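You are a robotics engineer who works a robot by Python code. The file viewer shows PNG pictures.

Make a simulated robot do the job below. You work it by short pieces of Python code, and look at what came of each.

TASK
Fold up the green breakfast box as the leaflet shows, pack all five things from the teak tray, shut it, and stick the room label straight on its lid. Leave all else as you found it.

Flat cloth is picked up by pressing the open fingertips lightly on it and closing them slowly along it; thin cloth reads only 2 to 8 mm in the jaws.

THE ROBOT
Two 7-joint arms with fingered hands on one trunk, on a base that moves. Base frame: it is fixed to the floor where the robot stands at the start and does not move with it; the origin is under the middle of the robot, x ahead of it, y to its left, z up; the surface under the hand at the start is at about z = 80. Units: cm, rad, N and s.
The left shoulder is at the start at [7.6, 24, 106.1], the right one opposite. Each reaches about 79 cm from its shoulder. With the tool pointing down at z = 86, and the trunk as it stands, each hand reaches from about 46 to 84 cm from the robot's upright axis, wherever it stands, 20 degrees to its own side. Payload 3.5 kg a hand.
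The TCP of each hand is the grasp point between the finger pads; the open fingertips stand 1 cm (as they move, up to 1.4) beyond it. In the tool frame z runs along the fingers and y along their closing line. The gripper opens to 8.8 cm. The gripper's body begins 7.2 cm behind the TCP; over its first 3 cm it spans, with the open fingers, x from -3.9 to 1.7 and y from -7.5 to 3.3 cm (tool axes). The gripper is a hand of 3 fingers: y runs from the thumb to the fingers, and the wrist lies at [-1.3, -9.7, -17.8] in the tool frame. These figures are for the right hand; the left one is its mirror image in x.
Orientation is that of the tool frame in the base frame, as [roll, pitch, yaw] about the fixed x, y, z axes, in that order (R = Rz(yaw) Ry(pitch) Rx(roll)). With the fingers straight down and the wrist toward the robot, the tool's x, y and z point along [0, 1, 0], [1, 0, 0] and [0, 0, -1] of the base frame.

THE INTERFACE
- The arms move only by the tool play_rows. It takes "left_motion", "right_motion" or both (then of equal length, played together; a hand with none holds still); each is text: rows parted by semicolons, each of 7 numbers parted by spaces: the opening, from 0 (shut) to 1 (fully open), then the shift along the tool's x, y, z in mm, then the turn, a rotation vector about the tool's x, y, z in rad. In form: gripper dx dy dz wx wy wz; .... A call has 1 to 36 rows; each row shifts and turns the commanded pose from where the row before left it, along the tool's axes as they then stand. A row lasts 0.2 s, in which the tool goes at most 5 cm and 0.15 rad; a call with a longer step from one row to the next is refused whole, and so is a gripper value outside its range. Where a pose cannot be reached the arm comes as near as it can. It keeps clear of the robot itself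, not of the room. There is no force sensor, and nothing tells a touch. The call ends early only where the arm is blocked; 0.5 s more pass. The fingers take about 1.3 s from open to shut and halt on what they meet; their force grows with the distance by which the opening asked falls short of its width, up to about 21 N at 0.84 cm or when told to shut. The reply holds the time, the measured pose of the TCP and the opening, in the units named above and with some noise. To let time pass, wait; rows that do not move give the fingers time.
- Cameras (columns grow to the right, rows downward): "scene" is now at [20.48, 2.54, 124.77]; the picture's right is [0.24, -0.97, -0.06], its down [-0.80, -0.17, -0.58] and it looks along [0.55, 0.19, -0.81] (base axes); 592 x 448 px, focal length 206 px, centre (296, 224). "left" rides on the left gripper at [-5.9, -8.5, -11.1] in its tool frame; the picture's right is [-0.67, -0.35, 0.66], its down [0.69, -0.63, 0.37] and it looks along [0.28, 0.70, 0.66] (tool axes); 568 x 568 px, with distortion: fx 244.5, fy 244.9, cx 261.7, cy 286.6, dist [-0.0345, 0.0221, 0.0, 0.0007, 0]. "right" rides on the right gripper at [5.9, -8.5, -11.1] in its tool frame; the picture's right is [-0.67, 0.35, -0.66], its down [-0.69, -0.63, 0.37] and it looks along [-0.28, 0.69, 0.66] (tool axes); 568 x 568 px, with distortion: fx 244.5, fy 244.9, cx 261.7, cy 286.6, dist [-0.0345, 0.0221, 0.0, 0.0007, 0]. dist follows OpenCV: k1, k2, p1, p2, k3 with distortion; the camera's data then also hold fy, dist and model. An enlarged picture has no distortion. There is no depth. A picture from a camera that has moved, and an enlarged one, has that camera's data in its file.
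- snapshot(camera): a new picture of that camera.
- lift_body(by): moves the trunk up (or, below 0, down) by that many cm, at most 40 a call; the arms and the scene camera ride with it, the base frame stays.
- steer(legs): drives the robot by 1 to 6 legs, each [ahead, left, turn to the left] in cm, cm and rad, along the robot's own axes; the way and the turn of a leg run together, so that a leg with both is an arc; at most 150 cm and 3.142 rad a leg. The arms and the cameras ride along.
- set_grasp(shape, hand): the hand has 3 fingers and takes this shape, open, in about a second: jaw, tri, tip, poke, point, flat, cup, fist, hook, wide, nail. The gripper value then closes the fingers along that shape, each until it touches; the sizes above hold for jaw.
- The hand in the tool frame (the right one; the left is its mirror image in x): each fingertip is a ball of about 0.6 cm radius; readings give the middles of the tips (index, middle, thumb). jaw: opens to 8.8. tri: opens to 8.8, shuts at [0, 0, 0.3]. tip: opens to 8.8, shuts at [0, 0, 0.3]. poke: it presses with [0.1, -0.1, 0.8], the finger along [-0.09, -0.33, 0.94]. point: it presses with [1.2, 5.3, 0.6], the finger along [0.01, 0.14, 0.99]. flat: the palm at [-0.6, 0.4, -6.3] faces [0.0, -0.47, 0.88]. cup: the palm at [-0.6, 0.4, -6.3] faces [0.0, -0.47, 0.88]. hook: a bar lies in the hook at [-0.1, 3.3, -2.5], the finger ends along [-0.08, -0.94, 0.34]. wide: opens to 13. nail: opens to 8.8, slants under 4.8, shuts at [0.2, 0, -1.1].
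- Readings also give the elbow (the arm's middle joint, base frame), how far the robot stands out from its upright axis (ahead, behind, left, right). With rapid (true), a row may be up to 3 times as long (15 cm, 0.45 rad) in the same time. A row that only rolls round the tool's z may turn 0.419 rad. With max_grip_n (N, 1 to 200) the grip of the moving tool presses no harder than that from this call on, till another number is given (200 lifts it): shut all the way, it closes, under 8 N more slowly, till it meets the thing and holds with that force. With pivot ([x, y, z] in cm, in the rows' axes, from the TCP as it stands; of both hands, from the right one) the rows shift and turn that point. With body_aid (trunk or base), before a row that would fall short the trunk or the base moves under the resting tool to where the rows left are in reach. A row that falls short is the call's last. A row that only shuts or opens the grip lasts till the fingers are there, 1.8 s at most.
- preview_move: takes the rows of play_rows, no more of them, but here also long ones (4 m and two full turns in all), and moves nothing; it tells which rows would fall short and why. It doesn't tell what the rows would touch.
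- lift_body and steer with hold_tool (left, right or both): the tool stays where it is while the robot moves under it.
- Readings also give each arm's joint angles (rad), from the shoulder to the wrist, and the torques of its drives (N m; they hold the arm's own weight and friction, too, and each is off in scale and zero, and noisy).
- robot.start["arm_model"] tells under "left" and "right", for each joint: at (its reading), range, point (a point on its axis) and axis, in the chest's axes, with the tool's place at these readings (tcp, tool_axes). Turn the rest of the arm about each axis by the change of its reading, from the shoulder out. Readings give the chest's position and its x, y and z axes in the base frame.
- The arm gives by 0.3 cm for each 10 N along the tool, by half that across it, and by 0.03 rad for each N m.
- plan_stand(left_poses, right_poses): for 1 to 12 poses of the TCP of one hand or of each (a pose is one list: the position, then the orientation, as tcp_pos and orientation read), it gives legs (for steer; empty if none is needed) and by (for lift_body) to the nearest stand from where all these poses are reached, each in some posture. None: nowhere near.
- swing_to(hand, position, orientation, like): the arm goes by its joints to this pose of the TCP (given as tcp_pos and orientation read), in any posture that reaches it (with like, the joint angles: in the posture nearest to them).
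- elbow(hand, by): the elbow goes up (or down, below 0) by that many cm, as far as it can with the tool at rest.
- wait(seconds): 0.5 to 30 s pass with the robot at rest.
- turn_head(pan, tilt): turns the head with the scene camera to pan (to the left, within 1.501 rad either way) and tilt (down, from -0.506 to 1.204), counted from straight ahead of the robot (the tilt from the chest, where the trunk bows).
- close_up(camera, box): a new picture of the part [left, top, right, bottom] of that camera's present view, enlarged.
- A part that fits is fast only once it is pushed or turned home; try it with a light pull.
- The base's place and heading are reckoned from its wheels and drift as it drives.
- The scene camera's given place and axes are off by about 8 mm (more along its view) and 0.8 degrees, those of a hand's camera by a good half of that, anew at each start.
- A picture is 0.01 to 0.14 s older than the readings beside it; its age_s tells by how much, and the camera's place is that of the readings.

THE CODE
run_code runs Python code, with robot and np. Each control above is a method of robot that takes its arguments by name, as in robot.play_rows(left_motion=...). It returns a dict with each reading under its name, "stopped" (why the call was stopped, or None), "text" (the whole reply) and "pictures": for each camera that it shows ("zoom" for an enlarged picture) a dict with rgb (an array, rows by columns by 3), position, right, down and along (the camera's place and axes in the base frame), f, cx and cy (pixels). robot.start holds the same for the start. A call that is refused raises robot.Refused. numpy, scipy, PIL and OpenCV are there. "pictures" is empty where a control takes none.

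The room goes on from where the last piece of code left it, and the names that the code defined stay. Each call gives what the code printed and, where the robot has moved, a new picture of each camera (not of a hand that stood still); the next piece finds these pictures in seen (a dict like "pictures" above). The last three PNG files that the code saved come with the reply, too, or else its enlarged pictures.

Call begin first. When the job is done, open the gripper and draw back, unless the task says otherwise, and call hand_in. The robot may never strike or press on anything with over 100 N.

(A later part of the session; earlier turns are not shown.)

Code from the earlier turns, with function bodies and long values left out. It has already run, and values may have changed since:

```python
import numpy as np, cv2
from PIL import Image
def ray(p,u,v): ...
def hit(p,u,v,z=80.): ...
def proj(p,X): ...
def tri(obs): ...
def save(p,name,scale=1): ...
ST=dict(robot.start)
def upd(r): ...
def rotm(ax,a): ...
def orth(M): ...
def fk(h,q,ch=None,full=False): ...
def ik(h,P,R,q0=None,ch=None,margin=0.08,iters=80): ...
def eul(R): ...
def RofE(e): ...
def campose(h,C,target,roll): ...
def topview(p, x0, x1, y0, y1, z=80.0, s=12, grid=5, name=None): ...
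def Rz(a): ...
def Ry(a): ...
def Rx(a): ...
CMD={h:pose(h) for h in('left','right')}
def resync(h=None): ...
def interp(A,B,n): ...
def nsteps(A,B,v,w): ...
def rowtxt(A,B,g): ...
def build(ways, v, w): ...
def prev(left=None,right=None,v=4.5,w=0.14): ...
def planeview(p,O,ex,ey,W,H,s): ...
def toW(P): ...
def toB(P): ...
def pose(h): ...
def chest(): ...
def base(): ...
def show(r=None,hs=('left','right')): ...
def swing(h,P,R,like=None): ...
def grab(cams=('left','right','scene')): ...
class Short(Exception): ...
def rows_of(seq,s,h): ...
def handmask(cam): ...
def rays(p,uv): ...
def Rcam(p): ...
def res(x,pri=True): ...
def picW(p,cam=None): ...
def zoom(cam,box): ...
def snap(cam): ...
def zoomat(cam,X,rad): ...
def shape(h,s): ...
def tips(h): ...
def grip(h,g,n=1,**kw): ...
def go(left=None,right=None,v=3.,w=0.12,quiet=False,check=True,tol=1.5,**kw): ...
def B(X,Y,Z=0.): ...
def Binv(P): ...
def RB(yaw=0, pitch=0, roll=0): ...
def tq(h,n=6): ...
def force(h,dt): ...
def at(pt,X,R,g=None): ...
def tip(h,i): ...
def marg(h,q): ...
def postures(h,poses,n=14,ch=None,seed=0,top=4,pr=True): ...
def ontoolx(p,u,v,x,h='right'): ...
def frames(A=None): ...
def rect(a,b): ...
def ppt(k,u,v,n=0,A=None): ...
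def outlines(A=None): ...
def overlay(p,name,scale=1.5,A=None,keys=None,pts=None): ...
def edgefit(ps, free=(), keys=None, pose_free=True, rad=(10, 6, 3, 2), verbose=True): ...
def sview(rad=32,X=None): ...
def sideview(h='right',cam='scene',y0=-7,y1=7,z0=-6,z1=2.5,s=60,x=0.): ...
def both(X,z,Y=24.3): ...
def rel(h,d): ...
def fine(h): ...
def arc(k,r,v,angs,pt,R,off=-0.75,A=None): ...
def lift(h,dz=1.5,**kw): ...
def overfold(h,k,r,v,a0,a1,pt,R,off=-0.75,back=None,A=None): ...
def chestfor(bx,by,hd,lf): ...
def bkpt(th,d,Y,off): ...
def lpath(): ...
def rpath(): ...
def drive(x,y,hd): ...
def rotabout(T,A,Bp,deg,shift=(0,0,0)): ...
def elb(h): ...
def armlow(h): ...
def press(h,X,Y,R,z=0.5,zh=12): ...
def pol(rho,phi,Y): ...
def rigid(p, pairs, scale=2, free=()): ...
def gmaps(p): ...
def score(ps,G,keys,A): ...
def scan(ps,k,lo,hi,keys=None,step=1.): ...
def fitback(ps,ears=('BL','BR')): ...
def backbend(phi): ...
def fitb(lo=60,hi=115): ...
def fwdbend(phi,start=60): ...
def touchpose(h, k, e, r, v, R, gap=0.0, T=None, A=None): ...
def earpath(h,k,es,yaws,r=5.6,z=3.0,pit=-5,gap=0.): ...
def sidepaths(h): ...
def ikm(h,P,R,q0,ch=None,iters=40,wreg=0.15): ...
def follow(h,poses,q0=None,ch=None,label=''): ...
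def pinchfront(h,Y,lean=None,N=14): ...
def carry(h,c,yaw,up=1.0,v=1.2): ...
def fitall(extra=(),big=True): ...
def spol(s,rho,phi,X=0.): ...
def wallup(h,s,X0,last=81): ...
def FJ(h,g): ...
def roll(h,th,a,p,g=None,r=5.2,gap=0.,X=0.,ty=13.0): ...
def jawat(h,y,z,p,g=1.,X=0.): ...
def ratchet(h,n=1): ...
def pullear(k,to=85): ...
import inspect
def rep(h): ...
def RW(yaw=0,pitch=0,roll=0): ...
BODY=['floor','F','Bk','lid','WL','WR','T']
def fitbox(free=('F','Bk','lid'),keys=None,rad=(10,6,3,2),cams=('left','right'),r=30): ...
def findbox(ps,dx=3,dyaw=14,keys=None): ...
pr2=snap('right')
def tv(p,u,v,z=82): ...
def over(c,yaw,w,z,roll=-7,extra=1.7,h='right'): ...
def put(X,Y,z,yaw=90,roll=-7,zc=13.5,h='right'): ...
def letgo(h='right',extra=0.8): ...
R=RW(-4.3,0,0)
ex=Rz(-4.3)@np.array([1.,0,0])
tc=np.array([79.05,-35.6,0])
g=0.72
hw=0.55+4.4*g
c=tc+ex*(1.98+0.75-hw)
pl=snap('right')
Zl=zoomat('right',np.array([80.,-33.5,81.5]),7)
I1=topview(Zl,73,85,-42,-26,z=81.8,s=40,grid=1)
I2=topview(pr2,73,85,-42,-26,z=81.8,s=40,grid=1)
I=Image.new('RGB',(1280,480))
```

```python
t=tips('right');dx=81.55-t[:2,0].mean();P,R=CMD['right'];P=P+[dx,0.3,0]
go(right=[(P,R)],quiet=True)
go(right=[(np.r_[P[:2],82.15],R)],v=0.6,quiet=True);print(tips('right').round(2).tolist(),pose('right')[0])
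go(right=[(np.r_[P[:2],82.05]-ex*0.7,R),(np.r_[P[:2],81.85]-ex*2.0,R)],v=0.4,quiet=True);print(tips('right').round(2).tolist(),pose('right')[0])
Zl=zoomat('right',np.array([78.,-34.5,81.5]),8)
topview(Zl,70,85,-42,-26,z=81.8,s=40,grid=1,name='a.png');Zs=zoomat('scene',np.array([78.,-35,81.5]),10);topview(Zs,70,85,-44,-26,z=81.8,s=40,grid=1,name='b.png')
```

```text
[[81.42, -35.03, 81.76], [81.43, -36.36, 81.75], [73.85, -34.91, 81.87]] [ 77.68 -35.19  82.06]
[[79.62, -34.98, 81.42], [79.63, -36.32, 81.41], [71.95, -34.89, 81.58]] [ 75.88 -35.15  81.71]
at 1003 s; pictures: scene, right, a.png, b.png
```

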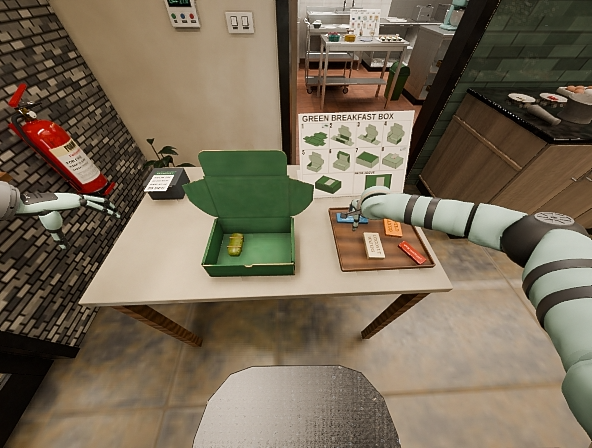

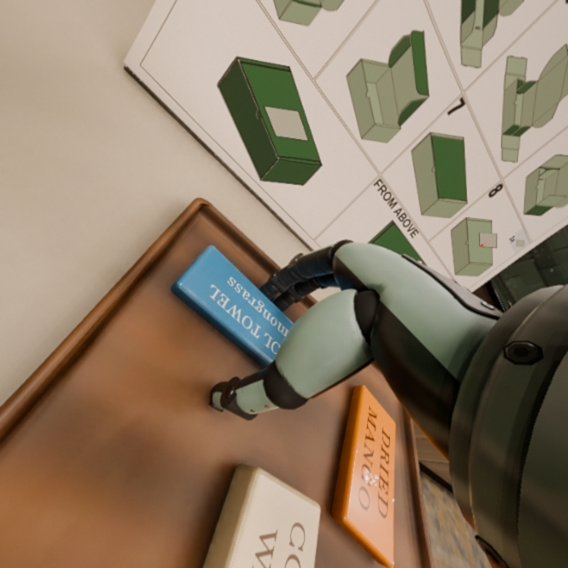

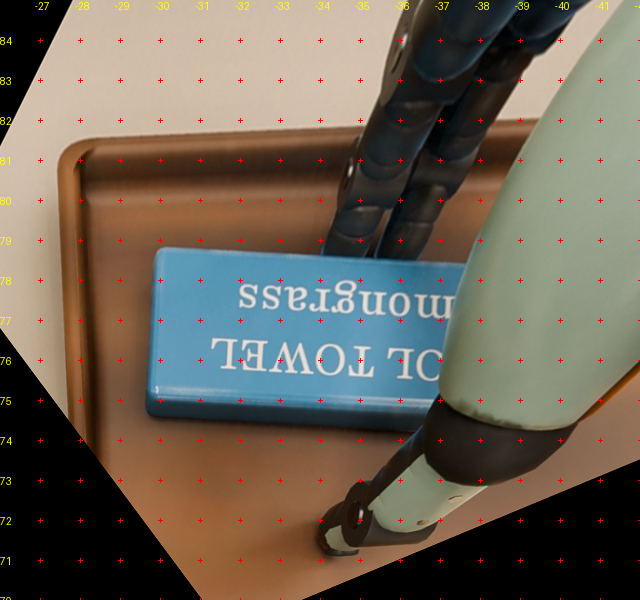

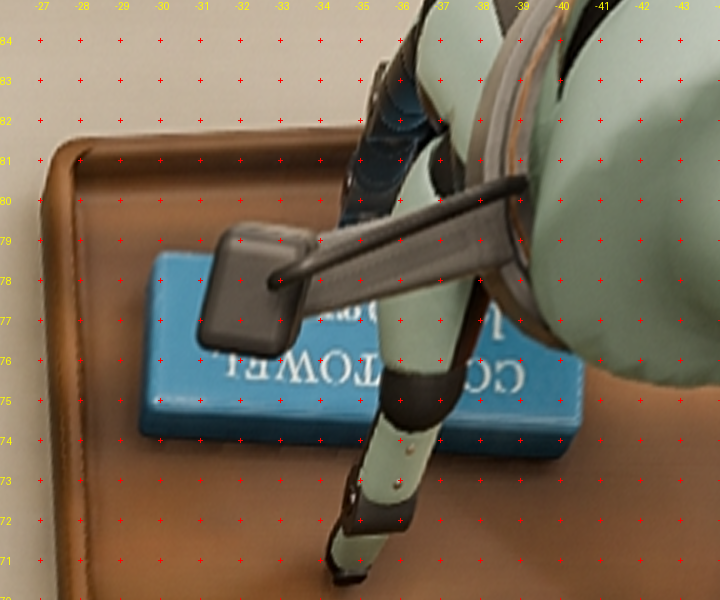

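```python
P,R=CMD['right']
go(right=[(P+ex*0.9+[0,-0.1,0],RW(-3))],v=0.6,quiet=True)
grip('right',0,2,max_grip_n=8);print(ST['right_gripper_width'],tips('right').round(2).tolist(),pose('right')[0])
lift('right',1.5,v=0.7);lift('right',4,v=2);print(ST['right_gripper_width'])
zoomat('right',pose('right')[0],7);zoomat('scene',pose('right')[0],9)
```

```text
3.54 [[79.08, -34.83, 81.27], [79.07, -36.26, 81.37], [74.32, -35.06, 81.4]] [ 76.75 -35.21  81.63]
3.33
at 1012 s; pictures: scene, right, 1298_zoom.png, 1300_zoom.png
```

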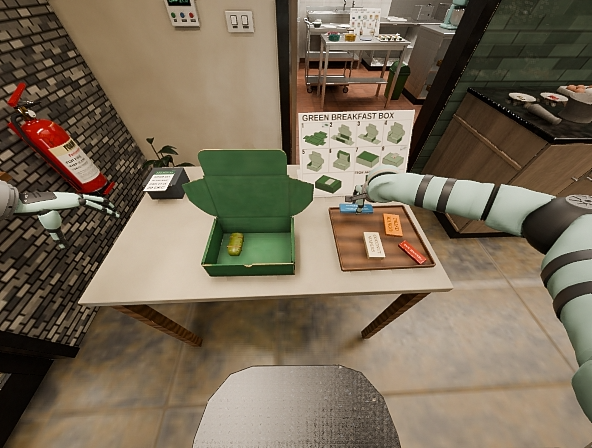

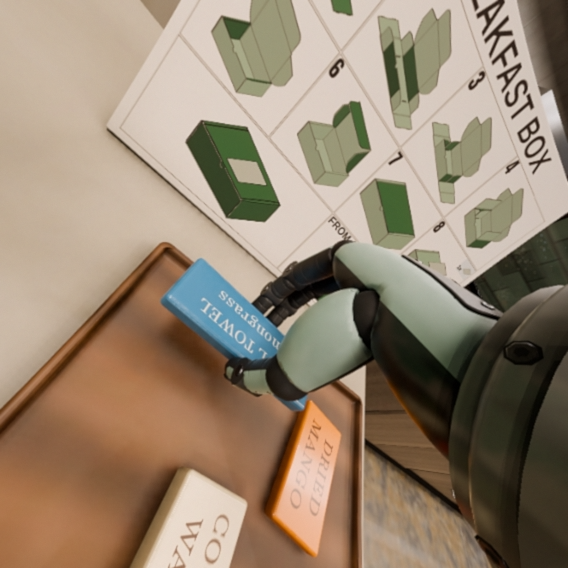

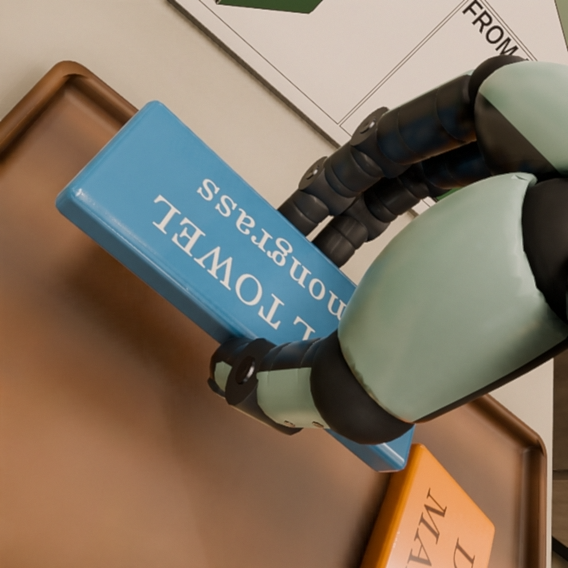

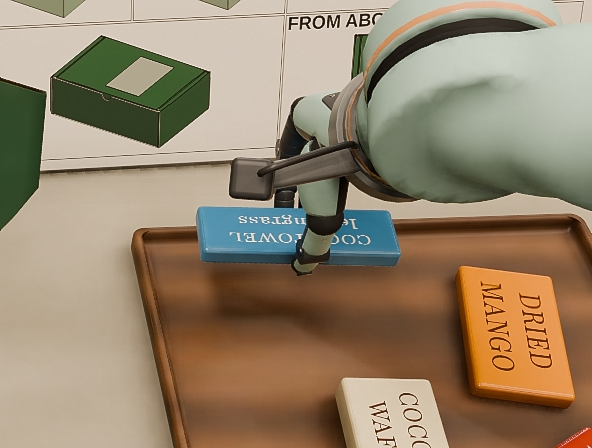

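```python
go(right=[(np.array([70,-36,92]),RW(15)),(np.array([64,-34,93.5]),RW(60))],v=2.5,quiet=True)
put(1.7,0.3,1.45,roll=-1)
zoomat('right',pose('right')[0],9);zoomat('scene',pose('right')[0],12)
```

```text
3.32 [[1.16, 2.02, 1.04], [2.51, 2.07, 1.0], [1.65, -2.39, 1.09]] [-0.03 -0.37 -0.14]
at 1026 s; pictures: scene, right, 1313_zoom.png, 1315_zoom.png
```

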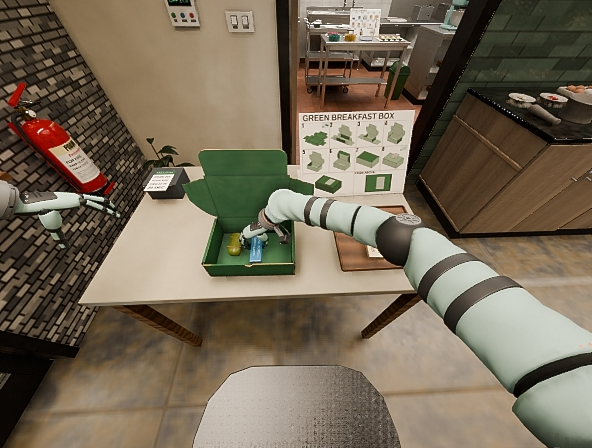

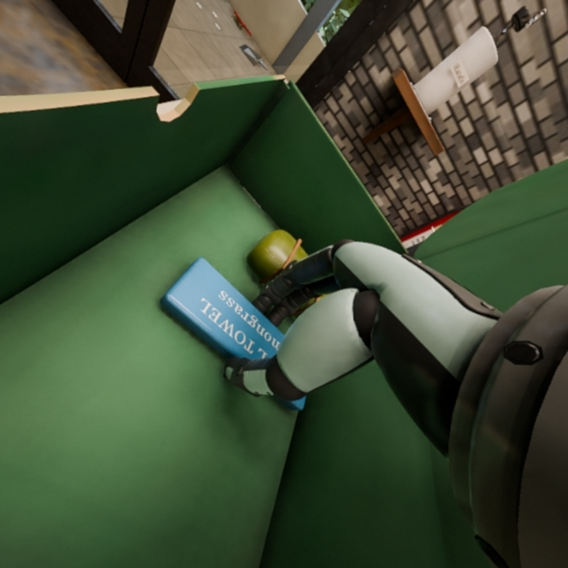

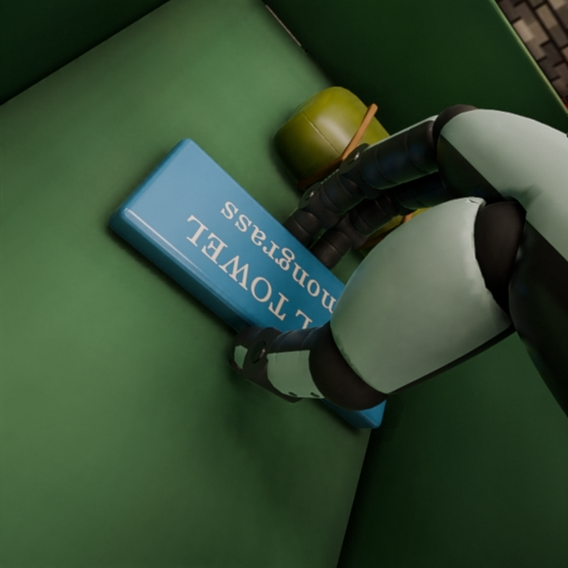

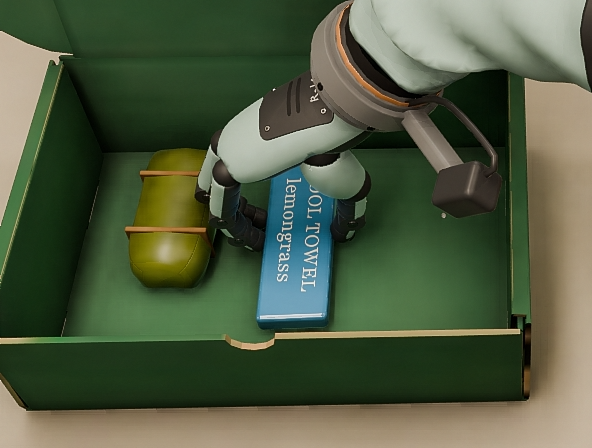

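```python
go(right=rel('right',(0,0.6,0.05)),v=0.6,quiet=True)
letgo(extra=0.9)
Z=zoomat('scene',B(2,2,1),14)
go(right=[(B(-1,-22,14),RB(85,0,-5)),(np.array([70,-45,92]),RW(80,0,-4))],quiet=True)
over((73.5,-48.5),79.4,5.25,81.8,roll=-4,extra=1.8)
zoomat('right',np.array([73.4,-48.4,82]),7);zoomat('scene',np.array([73.4,-48.4,82]),9)
```

```text
4.06 [[1.11, 3.18, 1.04], [2.71, 3.16, 1.14], [1.72, -2.25, 1.13]] [ 0.02 -0.35 -0.08]
tips [[73.68, -44.62, 81.43], [75.08, -44.9, 81.56], [72.62, -52.85, 81.5]] 7.08
at 1044 s; pictures: scene, right, 1325_zoom.png, 1335_zoom.png, 1337_zoom.png
```

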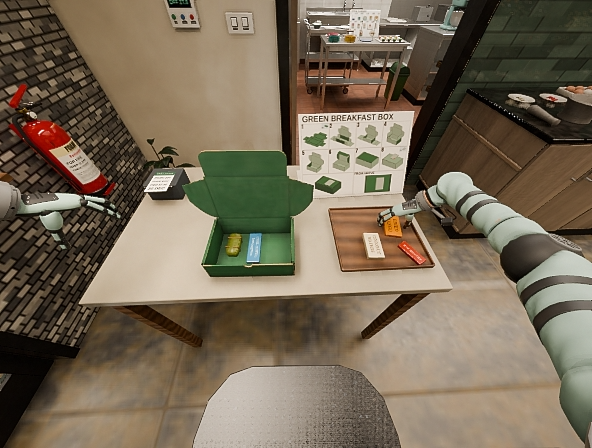

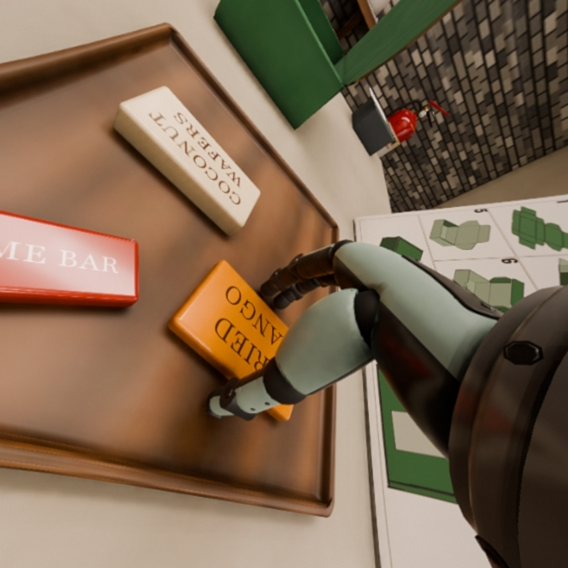

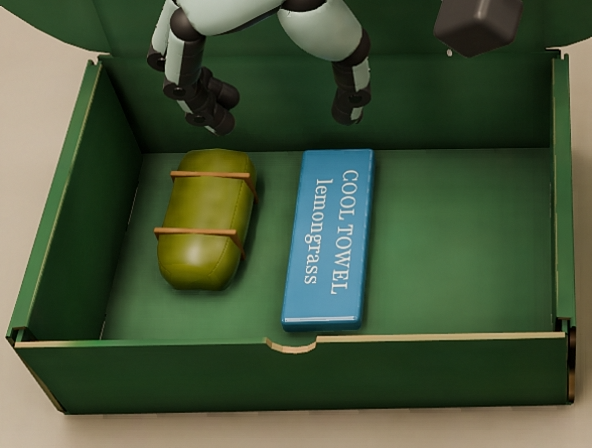

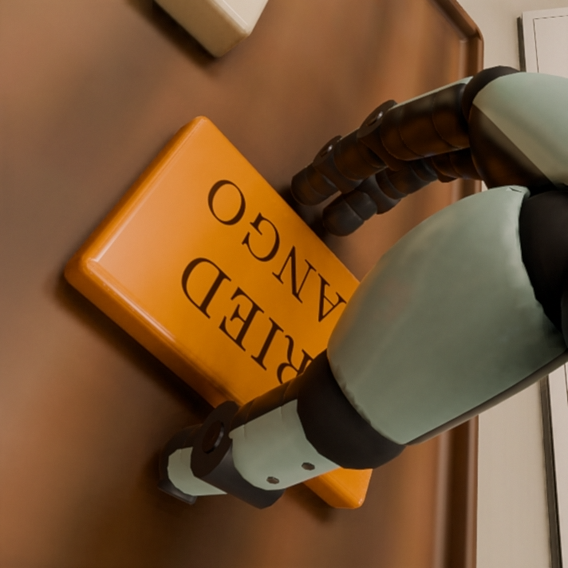

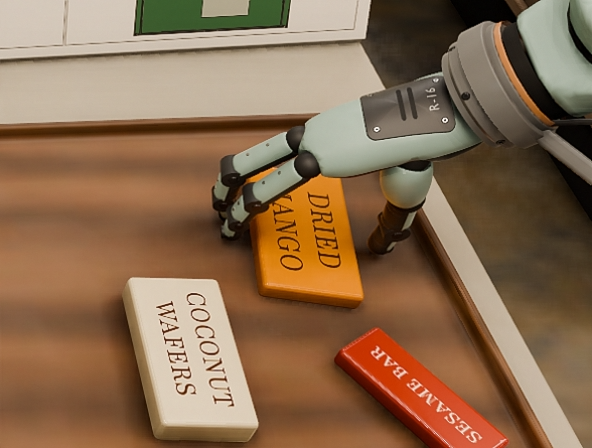

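```python
P,R=CMD['right'];go(right=[(P+[0,0.35,-0.08],R)],v=0.5,quiet=True)
grip('right',0,2,max_grip_n=8);print(ST['right_gripper_width'],tips('right').round(2).tolist(),pose('right')[0])
lift('right',1.5,v=0.7);lift('right',4,v=2);print(ST['right_gripper_width'])
assert ST['right_gripper_width']>4
Z=zoomat('right',pose('right')[0],7)
go(right=[(np.array([65,-36,93.5]),RW(85,0,-4))],v=2.5,quiet=True)
put(2.2,-5.4,1.6,roll=-4)
zoomat('right',pose('right')[0],9);zoomat('scene',pose('right')[0],12)
```

```text
5.18 [[73.59, -45.41, 81.56], [74.97, -45.64, 81.6], [72.83, -51.73, 81.67]] [ 73.54 -48.35  81.96]
4.92
5.05 [[1.74, -2.65, 1.21], [3.09, -2.51, 1.3], [2.14, -8.87, 1.27]] [-0.06  0.   -0.02]
at 1062 s; pictures: scene, right, 1347_zoom.png, 1359_zoom.png, 1361_zoom.png
```

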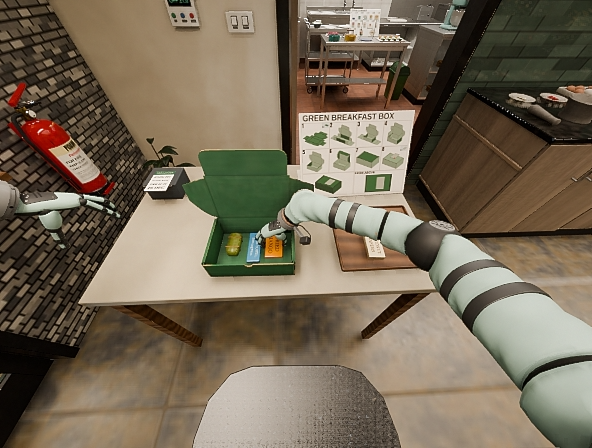

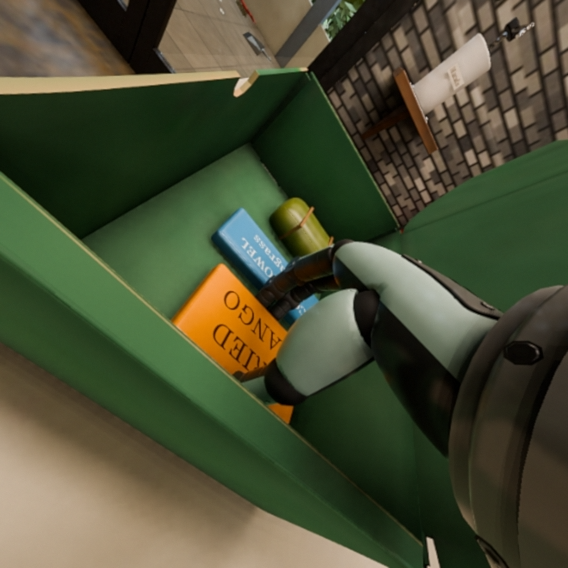

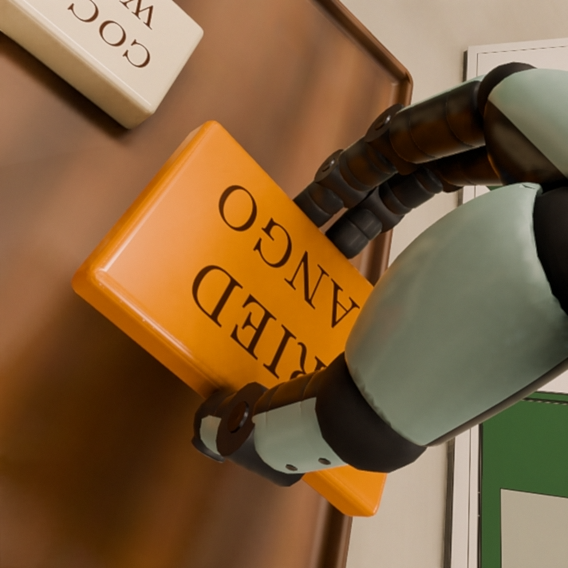

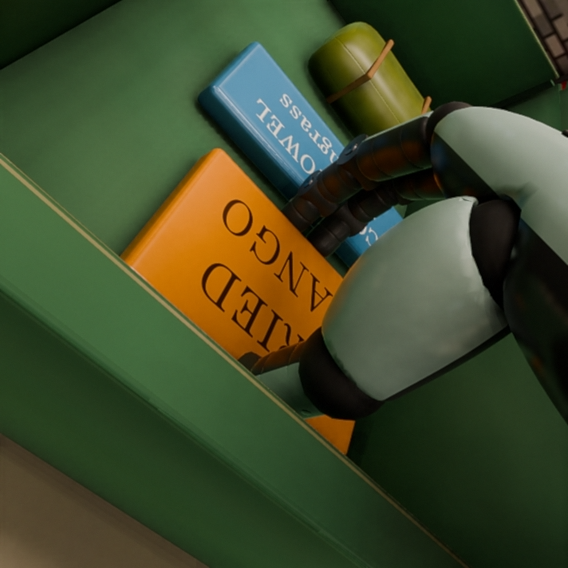

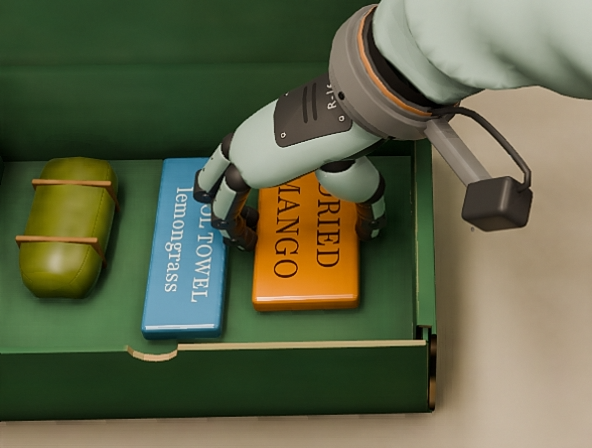

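```python
letgo(extra=0.7)
Z=zoomat('scene',B(2,0,1),14)
go(right=[(B(-1,-22,14),RB(87,0,-4)),(np.array([65,-39.5,90]),RW(87.5,0,-4))],quiet=True)
over((65.0,-39.3),87.5,5.0,81.85,roll=-4,extra=1.8)
grip('right',0,2,max_grip_n=8);print(ST['right_gripper_width'],tips('right').round(2).tolist(),pose('right')[0]);PZ=pose('right')[0][2]
lift('right',1.5,v=0.7);lift('right',4,v=2);print(ST['right_gripper_width'])
zoomat('right',pose('right')[0],7)
topview(Z,52,74,-17,13,z=81.6,s=28,grid=2,name='a.png')
```

```text
5.68 [[1.58, -2.15, 1.31], [3.05, -2.02, 1.34], [1.99, -9.15, 1.34]] [-0.07  0.    0.  ]
tips [[64.56, -35.38, 81.28], [65.89, -35.36, 81.47], [64.77, -43.45, 81.24]] 6.81
4.48 [[64.52, -36.61, 81.27], [65.88, -36.63, 81.41], [64.76, -42.35, 81.31]] [ 64.87 -39.37  81.65]
4.48
at 1080 s; pictures: scene, right, a.png
```

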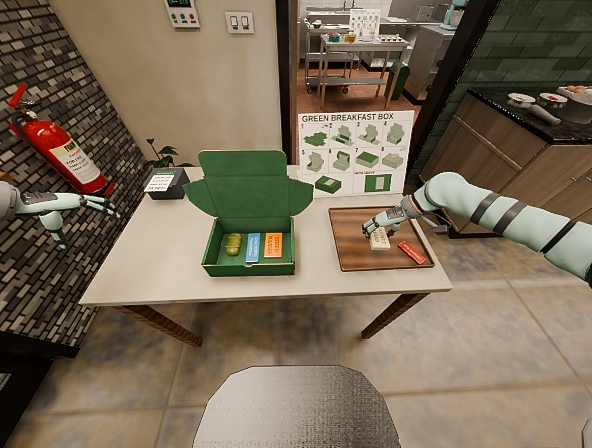

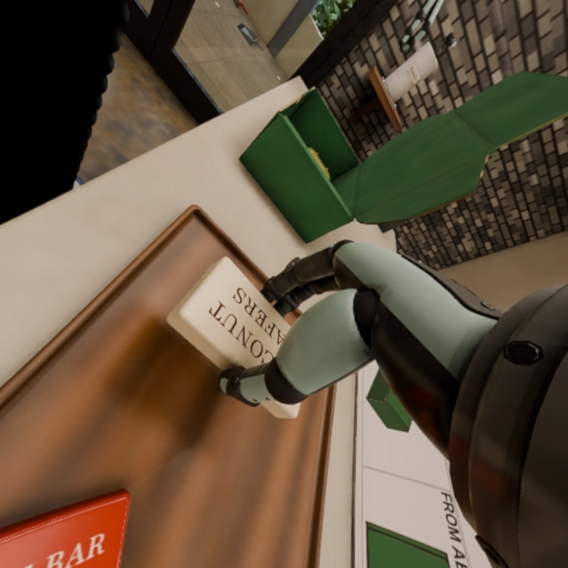

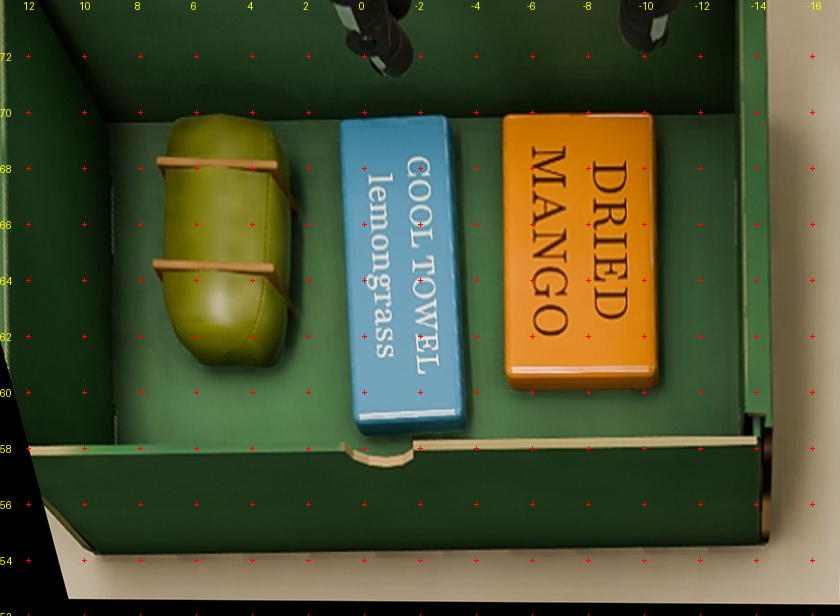

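```python
put(2.2,-5.3,2.75,roll=-4)
zoomat('right',pose('right')[0],9);zoomat('scene',pose('right')[0],12)
```

```text
4.5 [[1.8, -2.45, 2.21], [3.03, -2.35, 2.29], [2.2, -8.17, 2.21]] [-0.01  0.11 -0.2 ]
at 1091 s; pictures: scene, right, 1395_zoom.png, 1397_zoom.png
```

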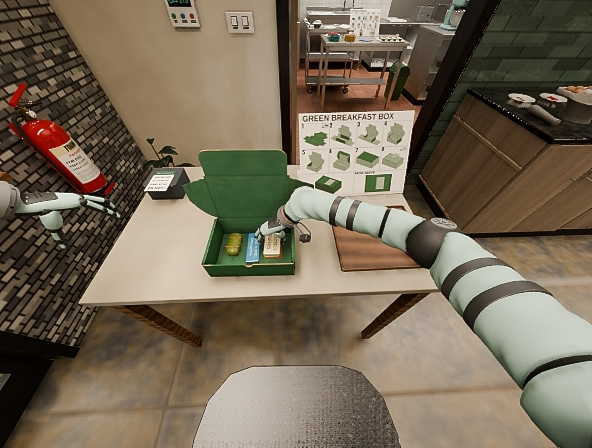

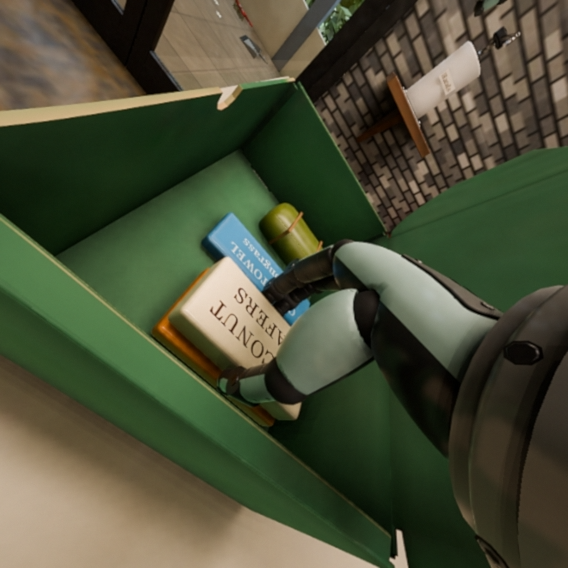

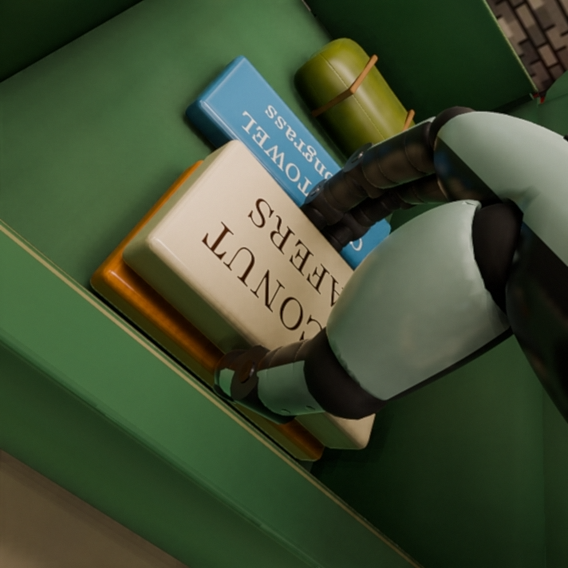

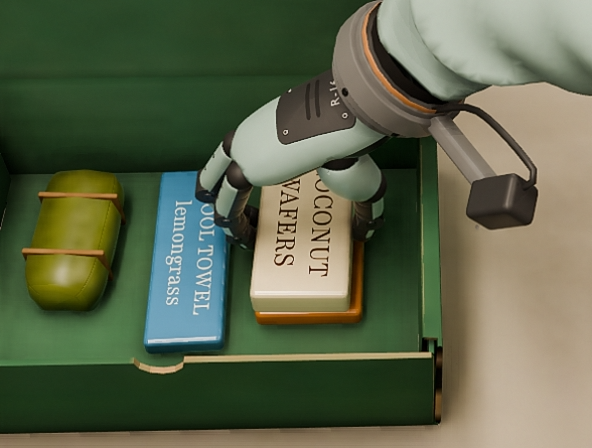

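```python
lift('right',-0.1,v=0.4)
letgo(extra=0.9)
go(right=[(B(-1,-22,14),RB(90,0,-4)),(np.array([62,-45,91]),RW(100,0,-4))],quiet=True)
print(prev(right=[(np.array([62.4,-51,88]),RW(121,0,-2)),(np.array([62.4,-51,81.7]),RW(121,0,-2))]))
Zs=zoomat('scene',np.array([62.4,-51,81.5]),9);pq=snap('right')
I1=topview(pq,55,70,-58,-44,z=81.7,s=36,grid=1);I2=topview(Zs,55,70,-58,-44,z=81.7,s=36,grid=1)
I=Image.new('RGB',(1010,540));I.paste(I1,(0,0));I.paste(I2,(505,0));I.save('a.png')
```

```text
5.47 [[1.78, -2.09, 1.89], [3.18, -2.01, 2.15], [2.26, -8.66, 1.99]] [ 0.05  0.02 -0.32]
every row is in reach
right fingertips at the last pose, as now bent (base frame): [[77.8, 88.5, 81.0], [76.6, 87.8, 81.1], [74.0, 93.9, 81.1]]
at 1102 s; pictures: scene, right, a.png
```

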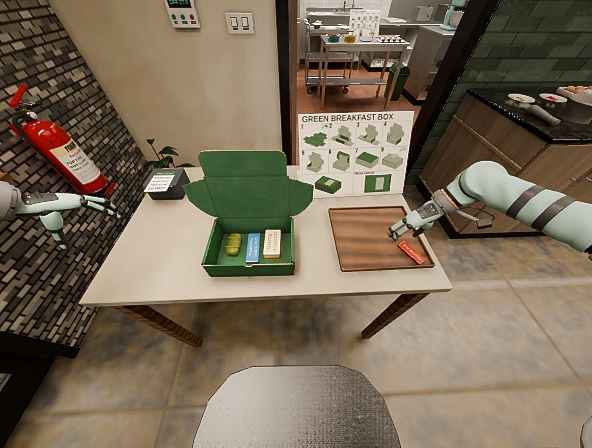

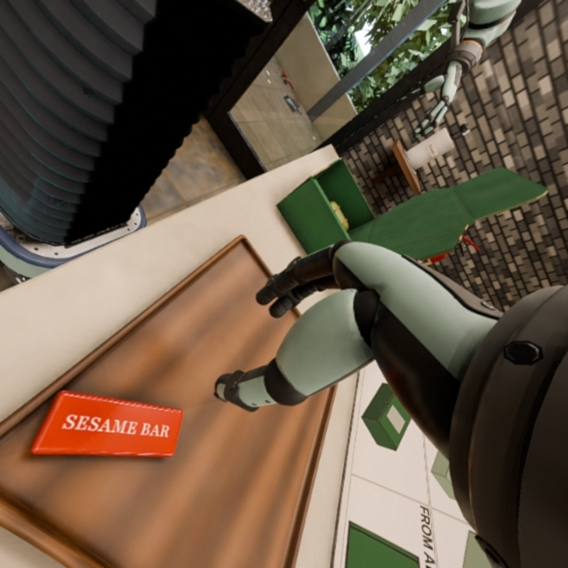

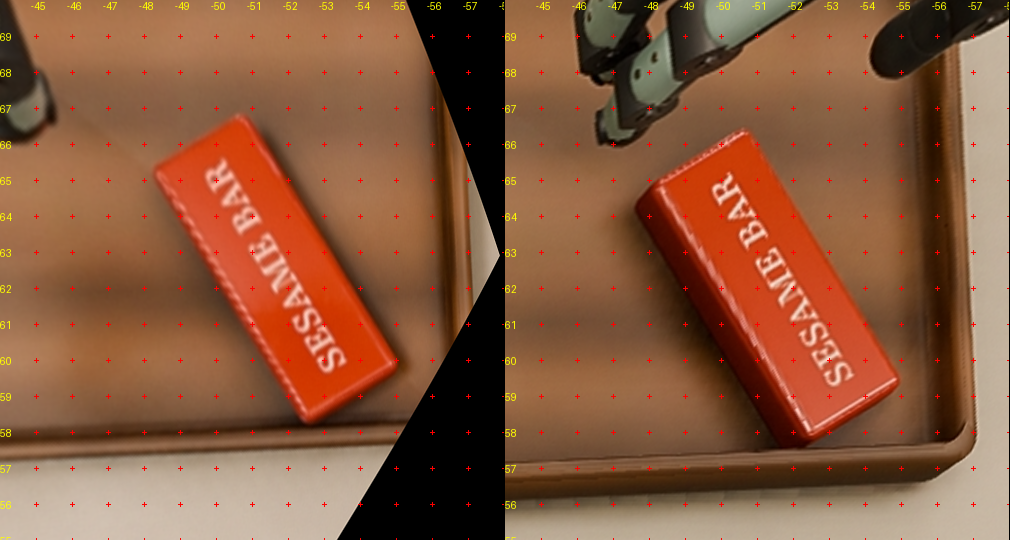

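```python
over((62.5,-51.4),121,3.0,81.7,roll=-2,extra=2.0)
Z0=zoomat('right',pose('right')[0],7)
grip('right',0,2,max_grip_n=8);print(ST['right_gripper_width'],tips('right').round(2).tolist(),pose('right')[0]);PZ=pose('right')[0][2]
lift('right',1.5,v=0.7);lift('right',4,v=2);print(ST['right_gripper_width'])
assert ST['right_gripper_width']>2
go(right=[(np.array([63,-38,93.5]),RW(95,0,-2))],v=2.5,quiet=True)
put(2.2,0.5,2.7,roll=-2)
zoomat('right',pose('right')[0],9);zoomat('scene',pose('right')[0],12)
```

```text
tips [[60.05, -49.01, 81.4], [61.3, -48.2, 81.58], [63.7, -54.07, 81.53]] 5.23
2.62 [[60.79, -50.16, 81.35], [62.03, -49.31, 81.56], [63.29, -53.34, 81.59]] [ 62.08 -51.35  81.79]
2.6
2.38 [[1.96, 2.1, 2.24], [3.43, 2.1, 2.48], [2.41, -1.99, 2.44]] [ 0.21 -0.17 -0.01]
at 1125 s; pictures: scene, right, 1420_zoom.png, 1437_zoom.png, 1439_zoom.png
```

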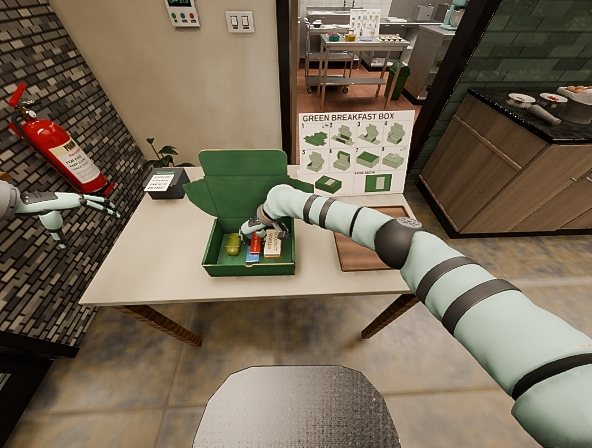

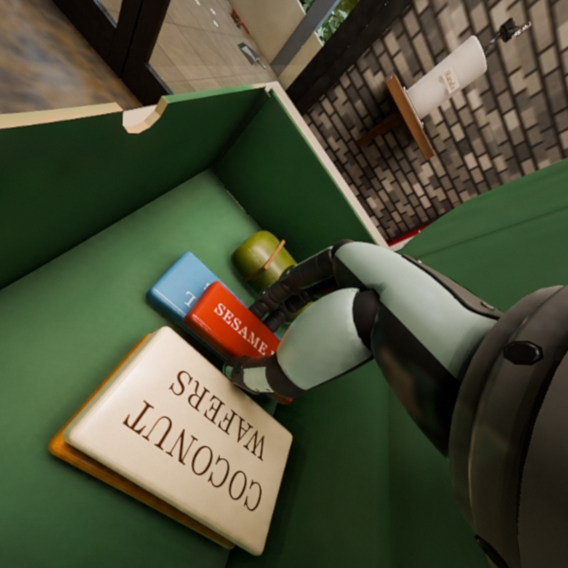

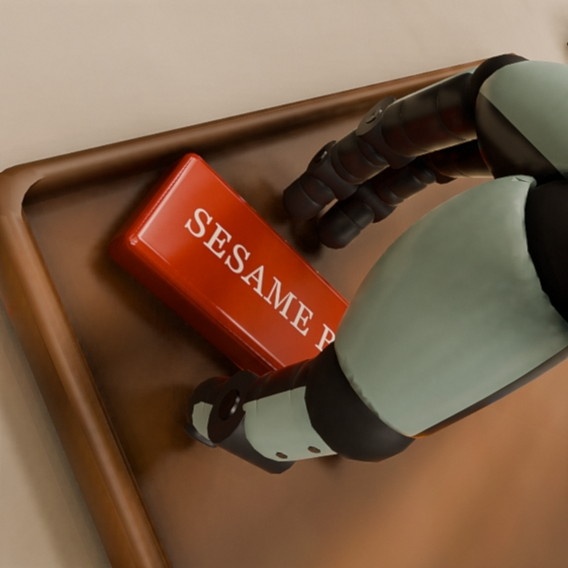

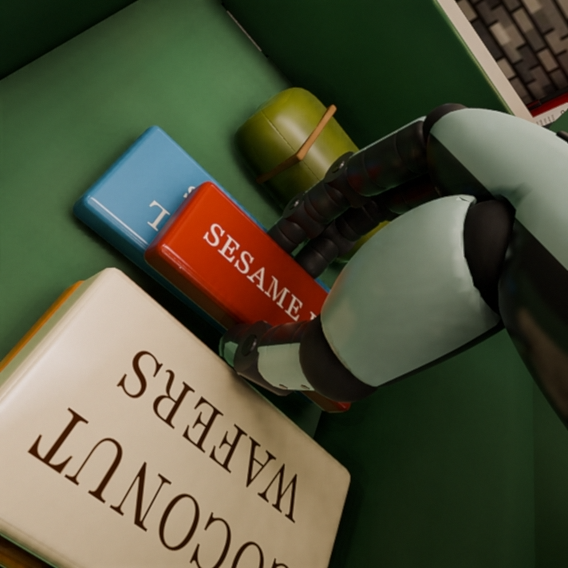

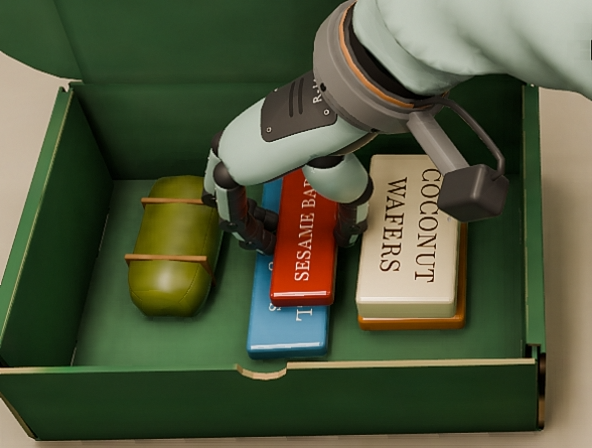

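```python
go(right=rel('right',(0,0.6,0)),v=0.5,quiet=True);lift('right',-0.15,v=0.4)
letgo(extra=0.8)
go(right=[(B(-4,-20,16),RB(70,0,0)),(np.array([52,-45,100]),RW(40))],quiet=True)
Z=zoomat('scene',B(2,0,1),15)
topview(Z,52,74,-17,13,z=82,s=28,grid=2,name='a.png')
LF=zoomat('scene',np.array([93,-37,93.]),24)
Image.fromarray(np.asarray(LF['rgb']).astype(np.uint8)).resize((1184,896),Image.LANCZOS).save('b.png')
```

```text
3.07 [[1.77, 3.15, 2.3], [3.21, 3.19, 2.34], [2.19, -1.43, 2.23]] [ 0.08 -0.13  0.05]
at 1139 s; pictures: scene, right, a.png, b.png
```

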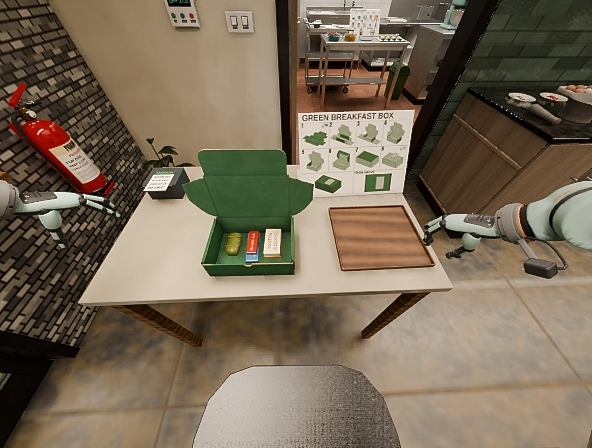

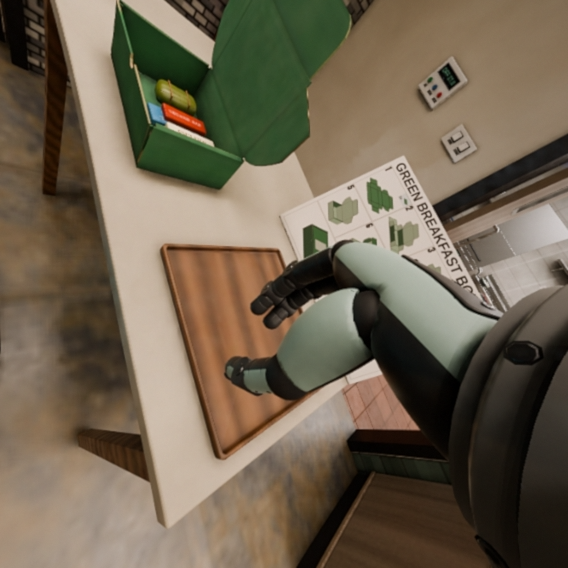

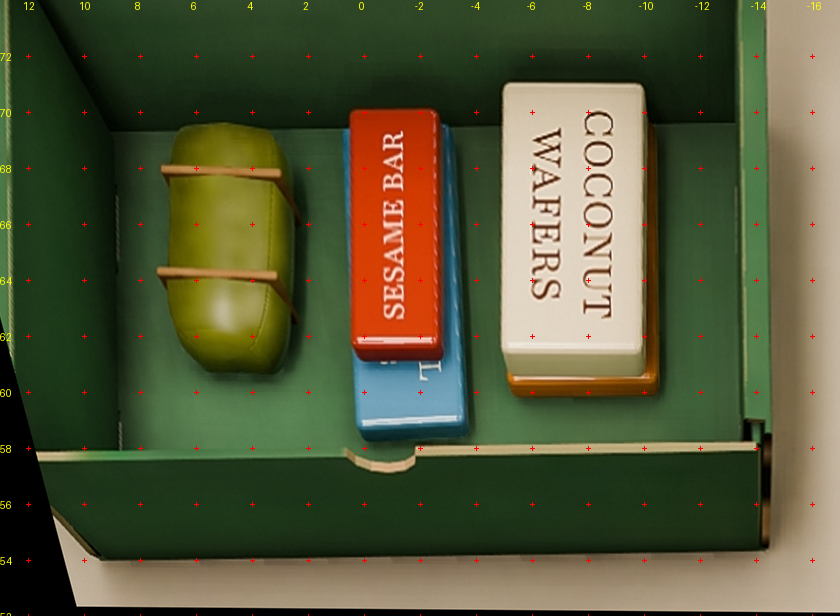

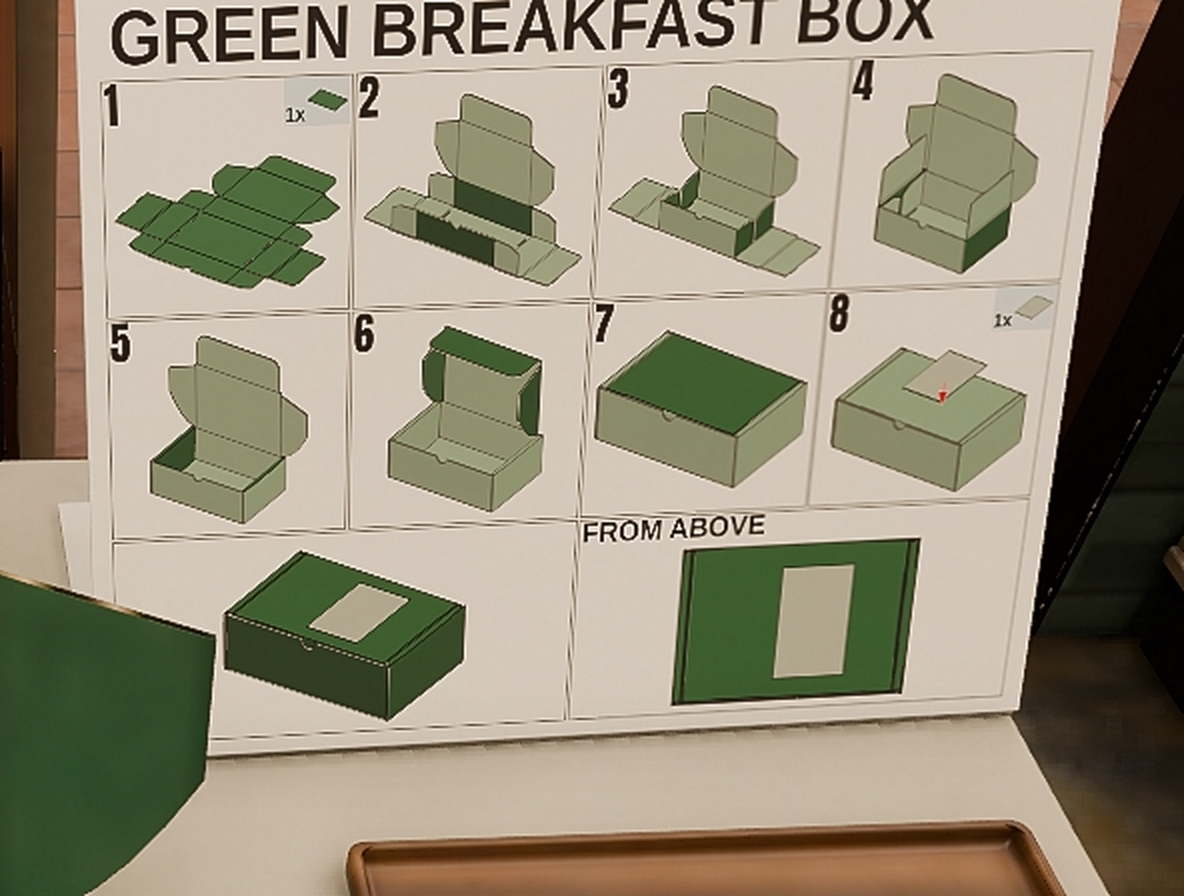

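```python
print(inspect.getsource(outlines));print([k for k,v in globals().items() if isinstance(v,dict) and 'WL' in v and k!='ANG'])
grip('right',1.0,2,max_grip_n=200)
drive(14,-2,1)
Sz=sview(30,B(2,0,10));findbox([Sz],dx=1.6,dyaw=4)
ps=fitbox(rad=(6,3,2),free=('F','Bk','lid','WL','WR','T'));overlay(ps[0],'a.png',1.5,keys=BODY)
O=outlines()
for k in('WL','WR','T','lid'): print(k,Binv(O[k]).round(2).tolist())
```

```text
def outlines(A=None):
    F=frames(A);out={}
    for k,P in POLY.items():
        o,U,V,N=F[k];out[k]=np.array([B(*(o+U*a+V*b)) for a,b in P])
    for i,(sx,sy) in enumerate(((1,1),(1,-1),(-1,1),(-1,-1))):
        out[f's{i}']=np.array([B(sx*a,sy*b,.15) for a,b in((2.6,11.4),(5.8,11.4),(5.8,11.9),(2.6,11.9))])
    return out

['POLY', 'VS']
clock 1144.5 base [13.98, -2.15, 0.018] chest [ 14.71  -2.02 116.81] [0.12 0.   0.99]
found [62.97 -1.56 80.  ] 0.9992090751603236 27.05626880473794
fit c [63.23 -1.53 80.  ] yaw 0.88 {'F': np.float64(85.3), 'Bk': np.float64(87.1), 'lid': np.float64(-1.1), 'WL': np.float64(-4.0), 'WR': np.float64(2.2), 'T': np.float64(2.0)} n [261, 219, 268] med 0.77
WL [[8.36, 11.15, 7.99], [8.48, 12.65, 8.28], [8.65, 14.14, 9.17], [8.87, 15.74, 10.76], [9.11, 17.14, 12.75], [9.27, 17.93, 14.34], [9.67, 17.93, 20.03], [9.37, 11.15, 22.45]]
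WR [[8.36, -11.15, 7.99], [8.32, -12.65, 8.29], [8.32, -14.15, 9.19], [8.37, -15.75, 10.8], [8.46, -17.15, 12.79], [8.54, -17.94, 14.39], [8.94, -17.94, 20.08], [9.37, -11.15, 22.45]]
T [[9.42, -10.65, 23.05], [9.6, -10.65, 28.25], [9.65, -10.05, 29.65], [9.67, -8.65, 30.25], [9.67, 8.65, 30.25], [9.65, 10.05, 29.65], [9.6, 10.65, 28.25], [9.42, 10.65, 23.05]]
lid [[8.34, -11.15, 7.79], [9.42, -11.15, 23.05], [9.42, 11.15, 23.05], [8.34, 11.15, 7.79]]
at 1147 s; pictures: scene, right, left, a.png
```

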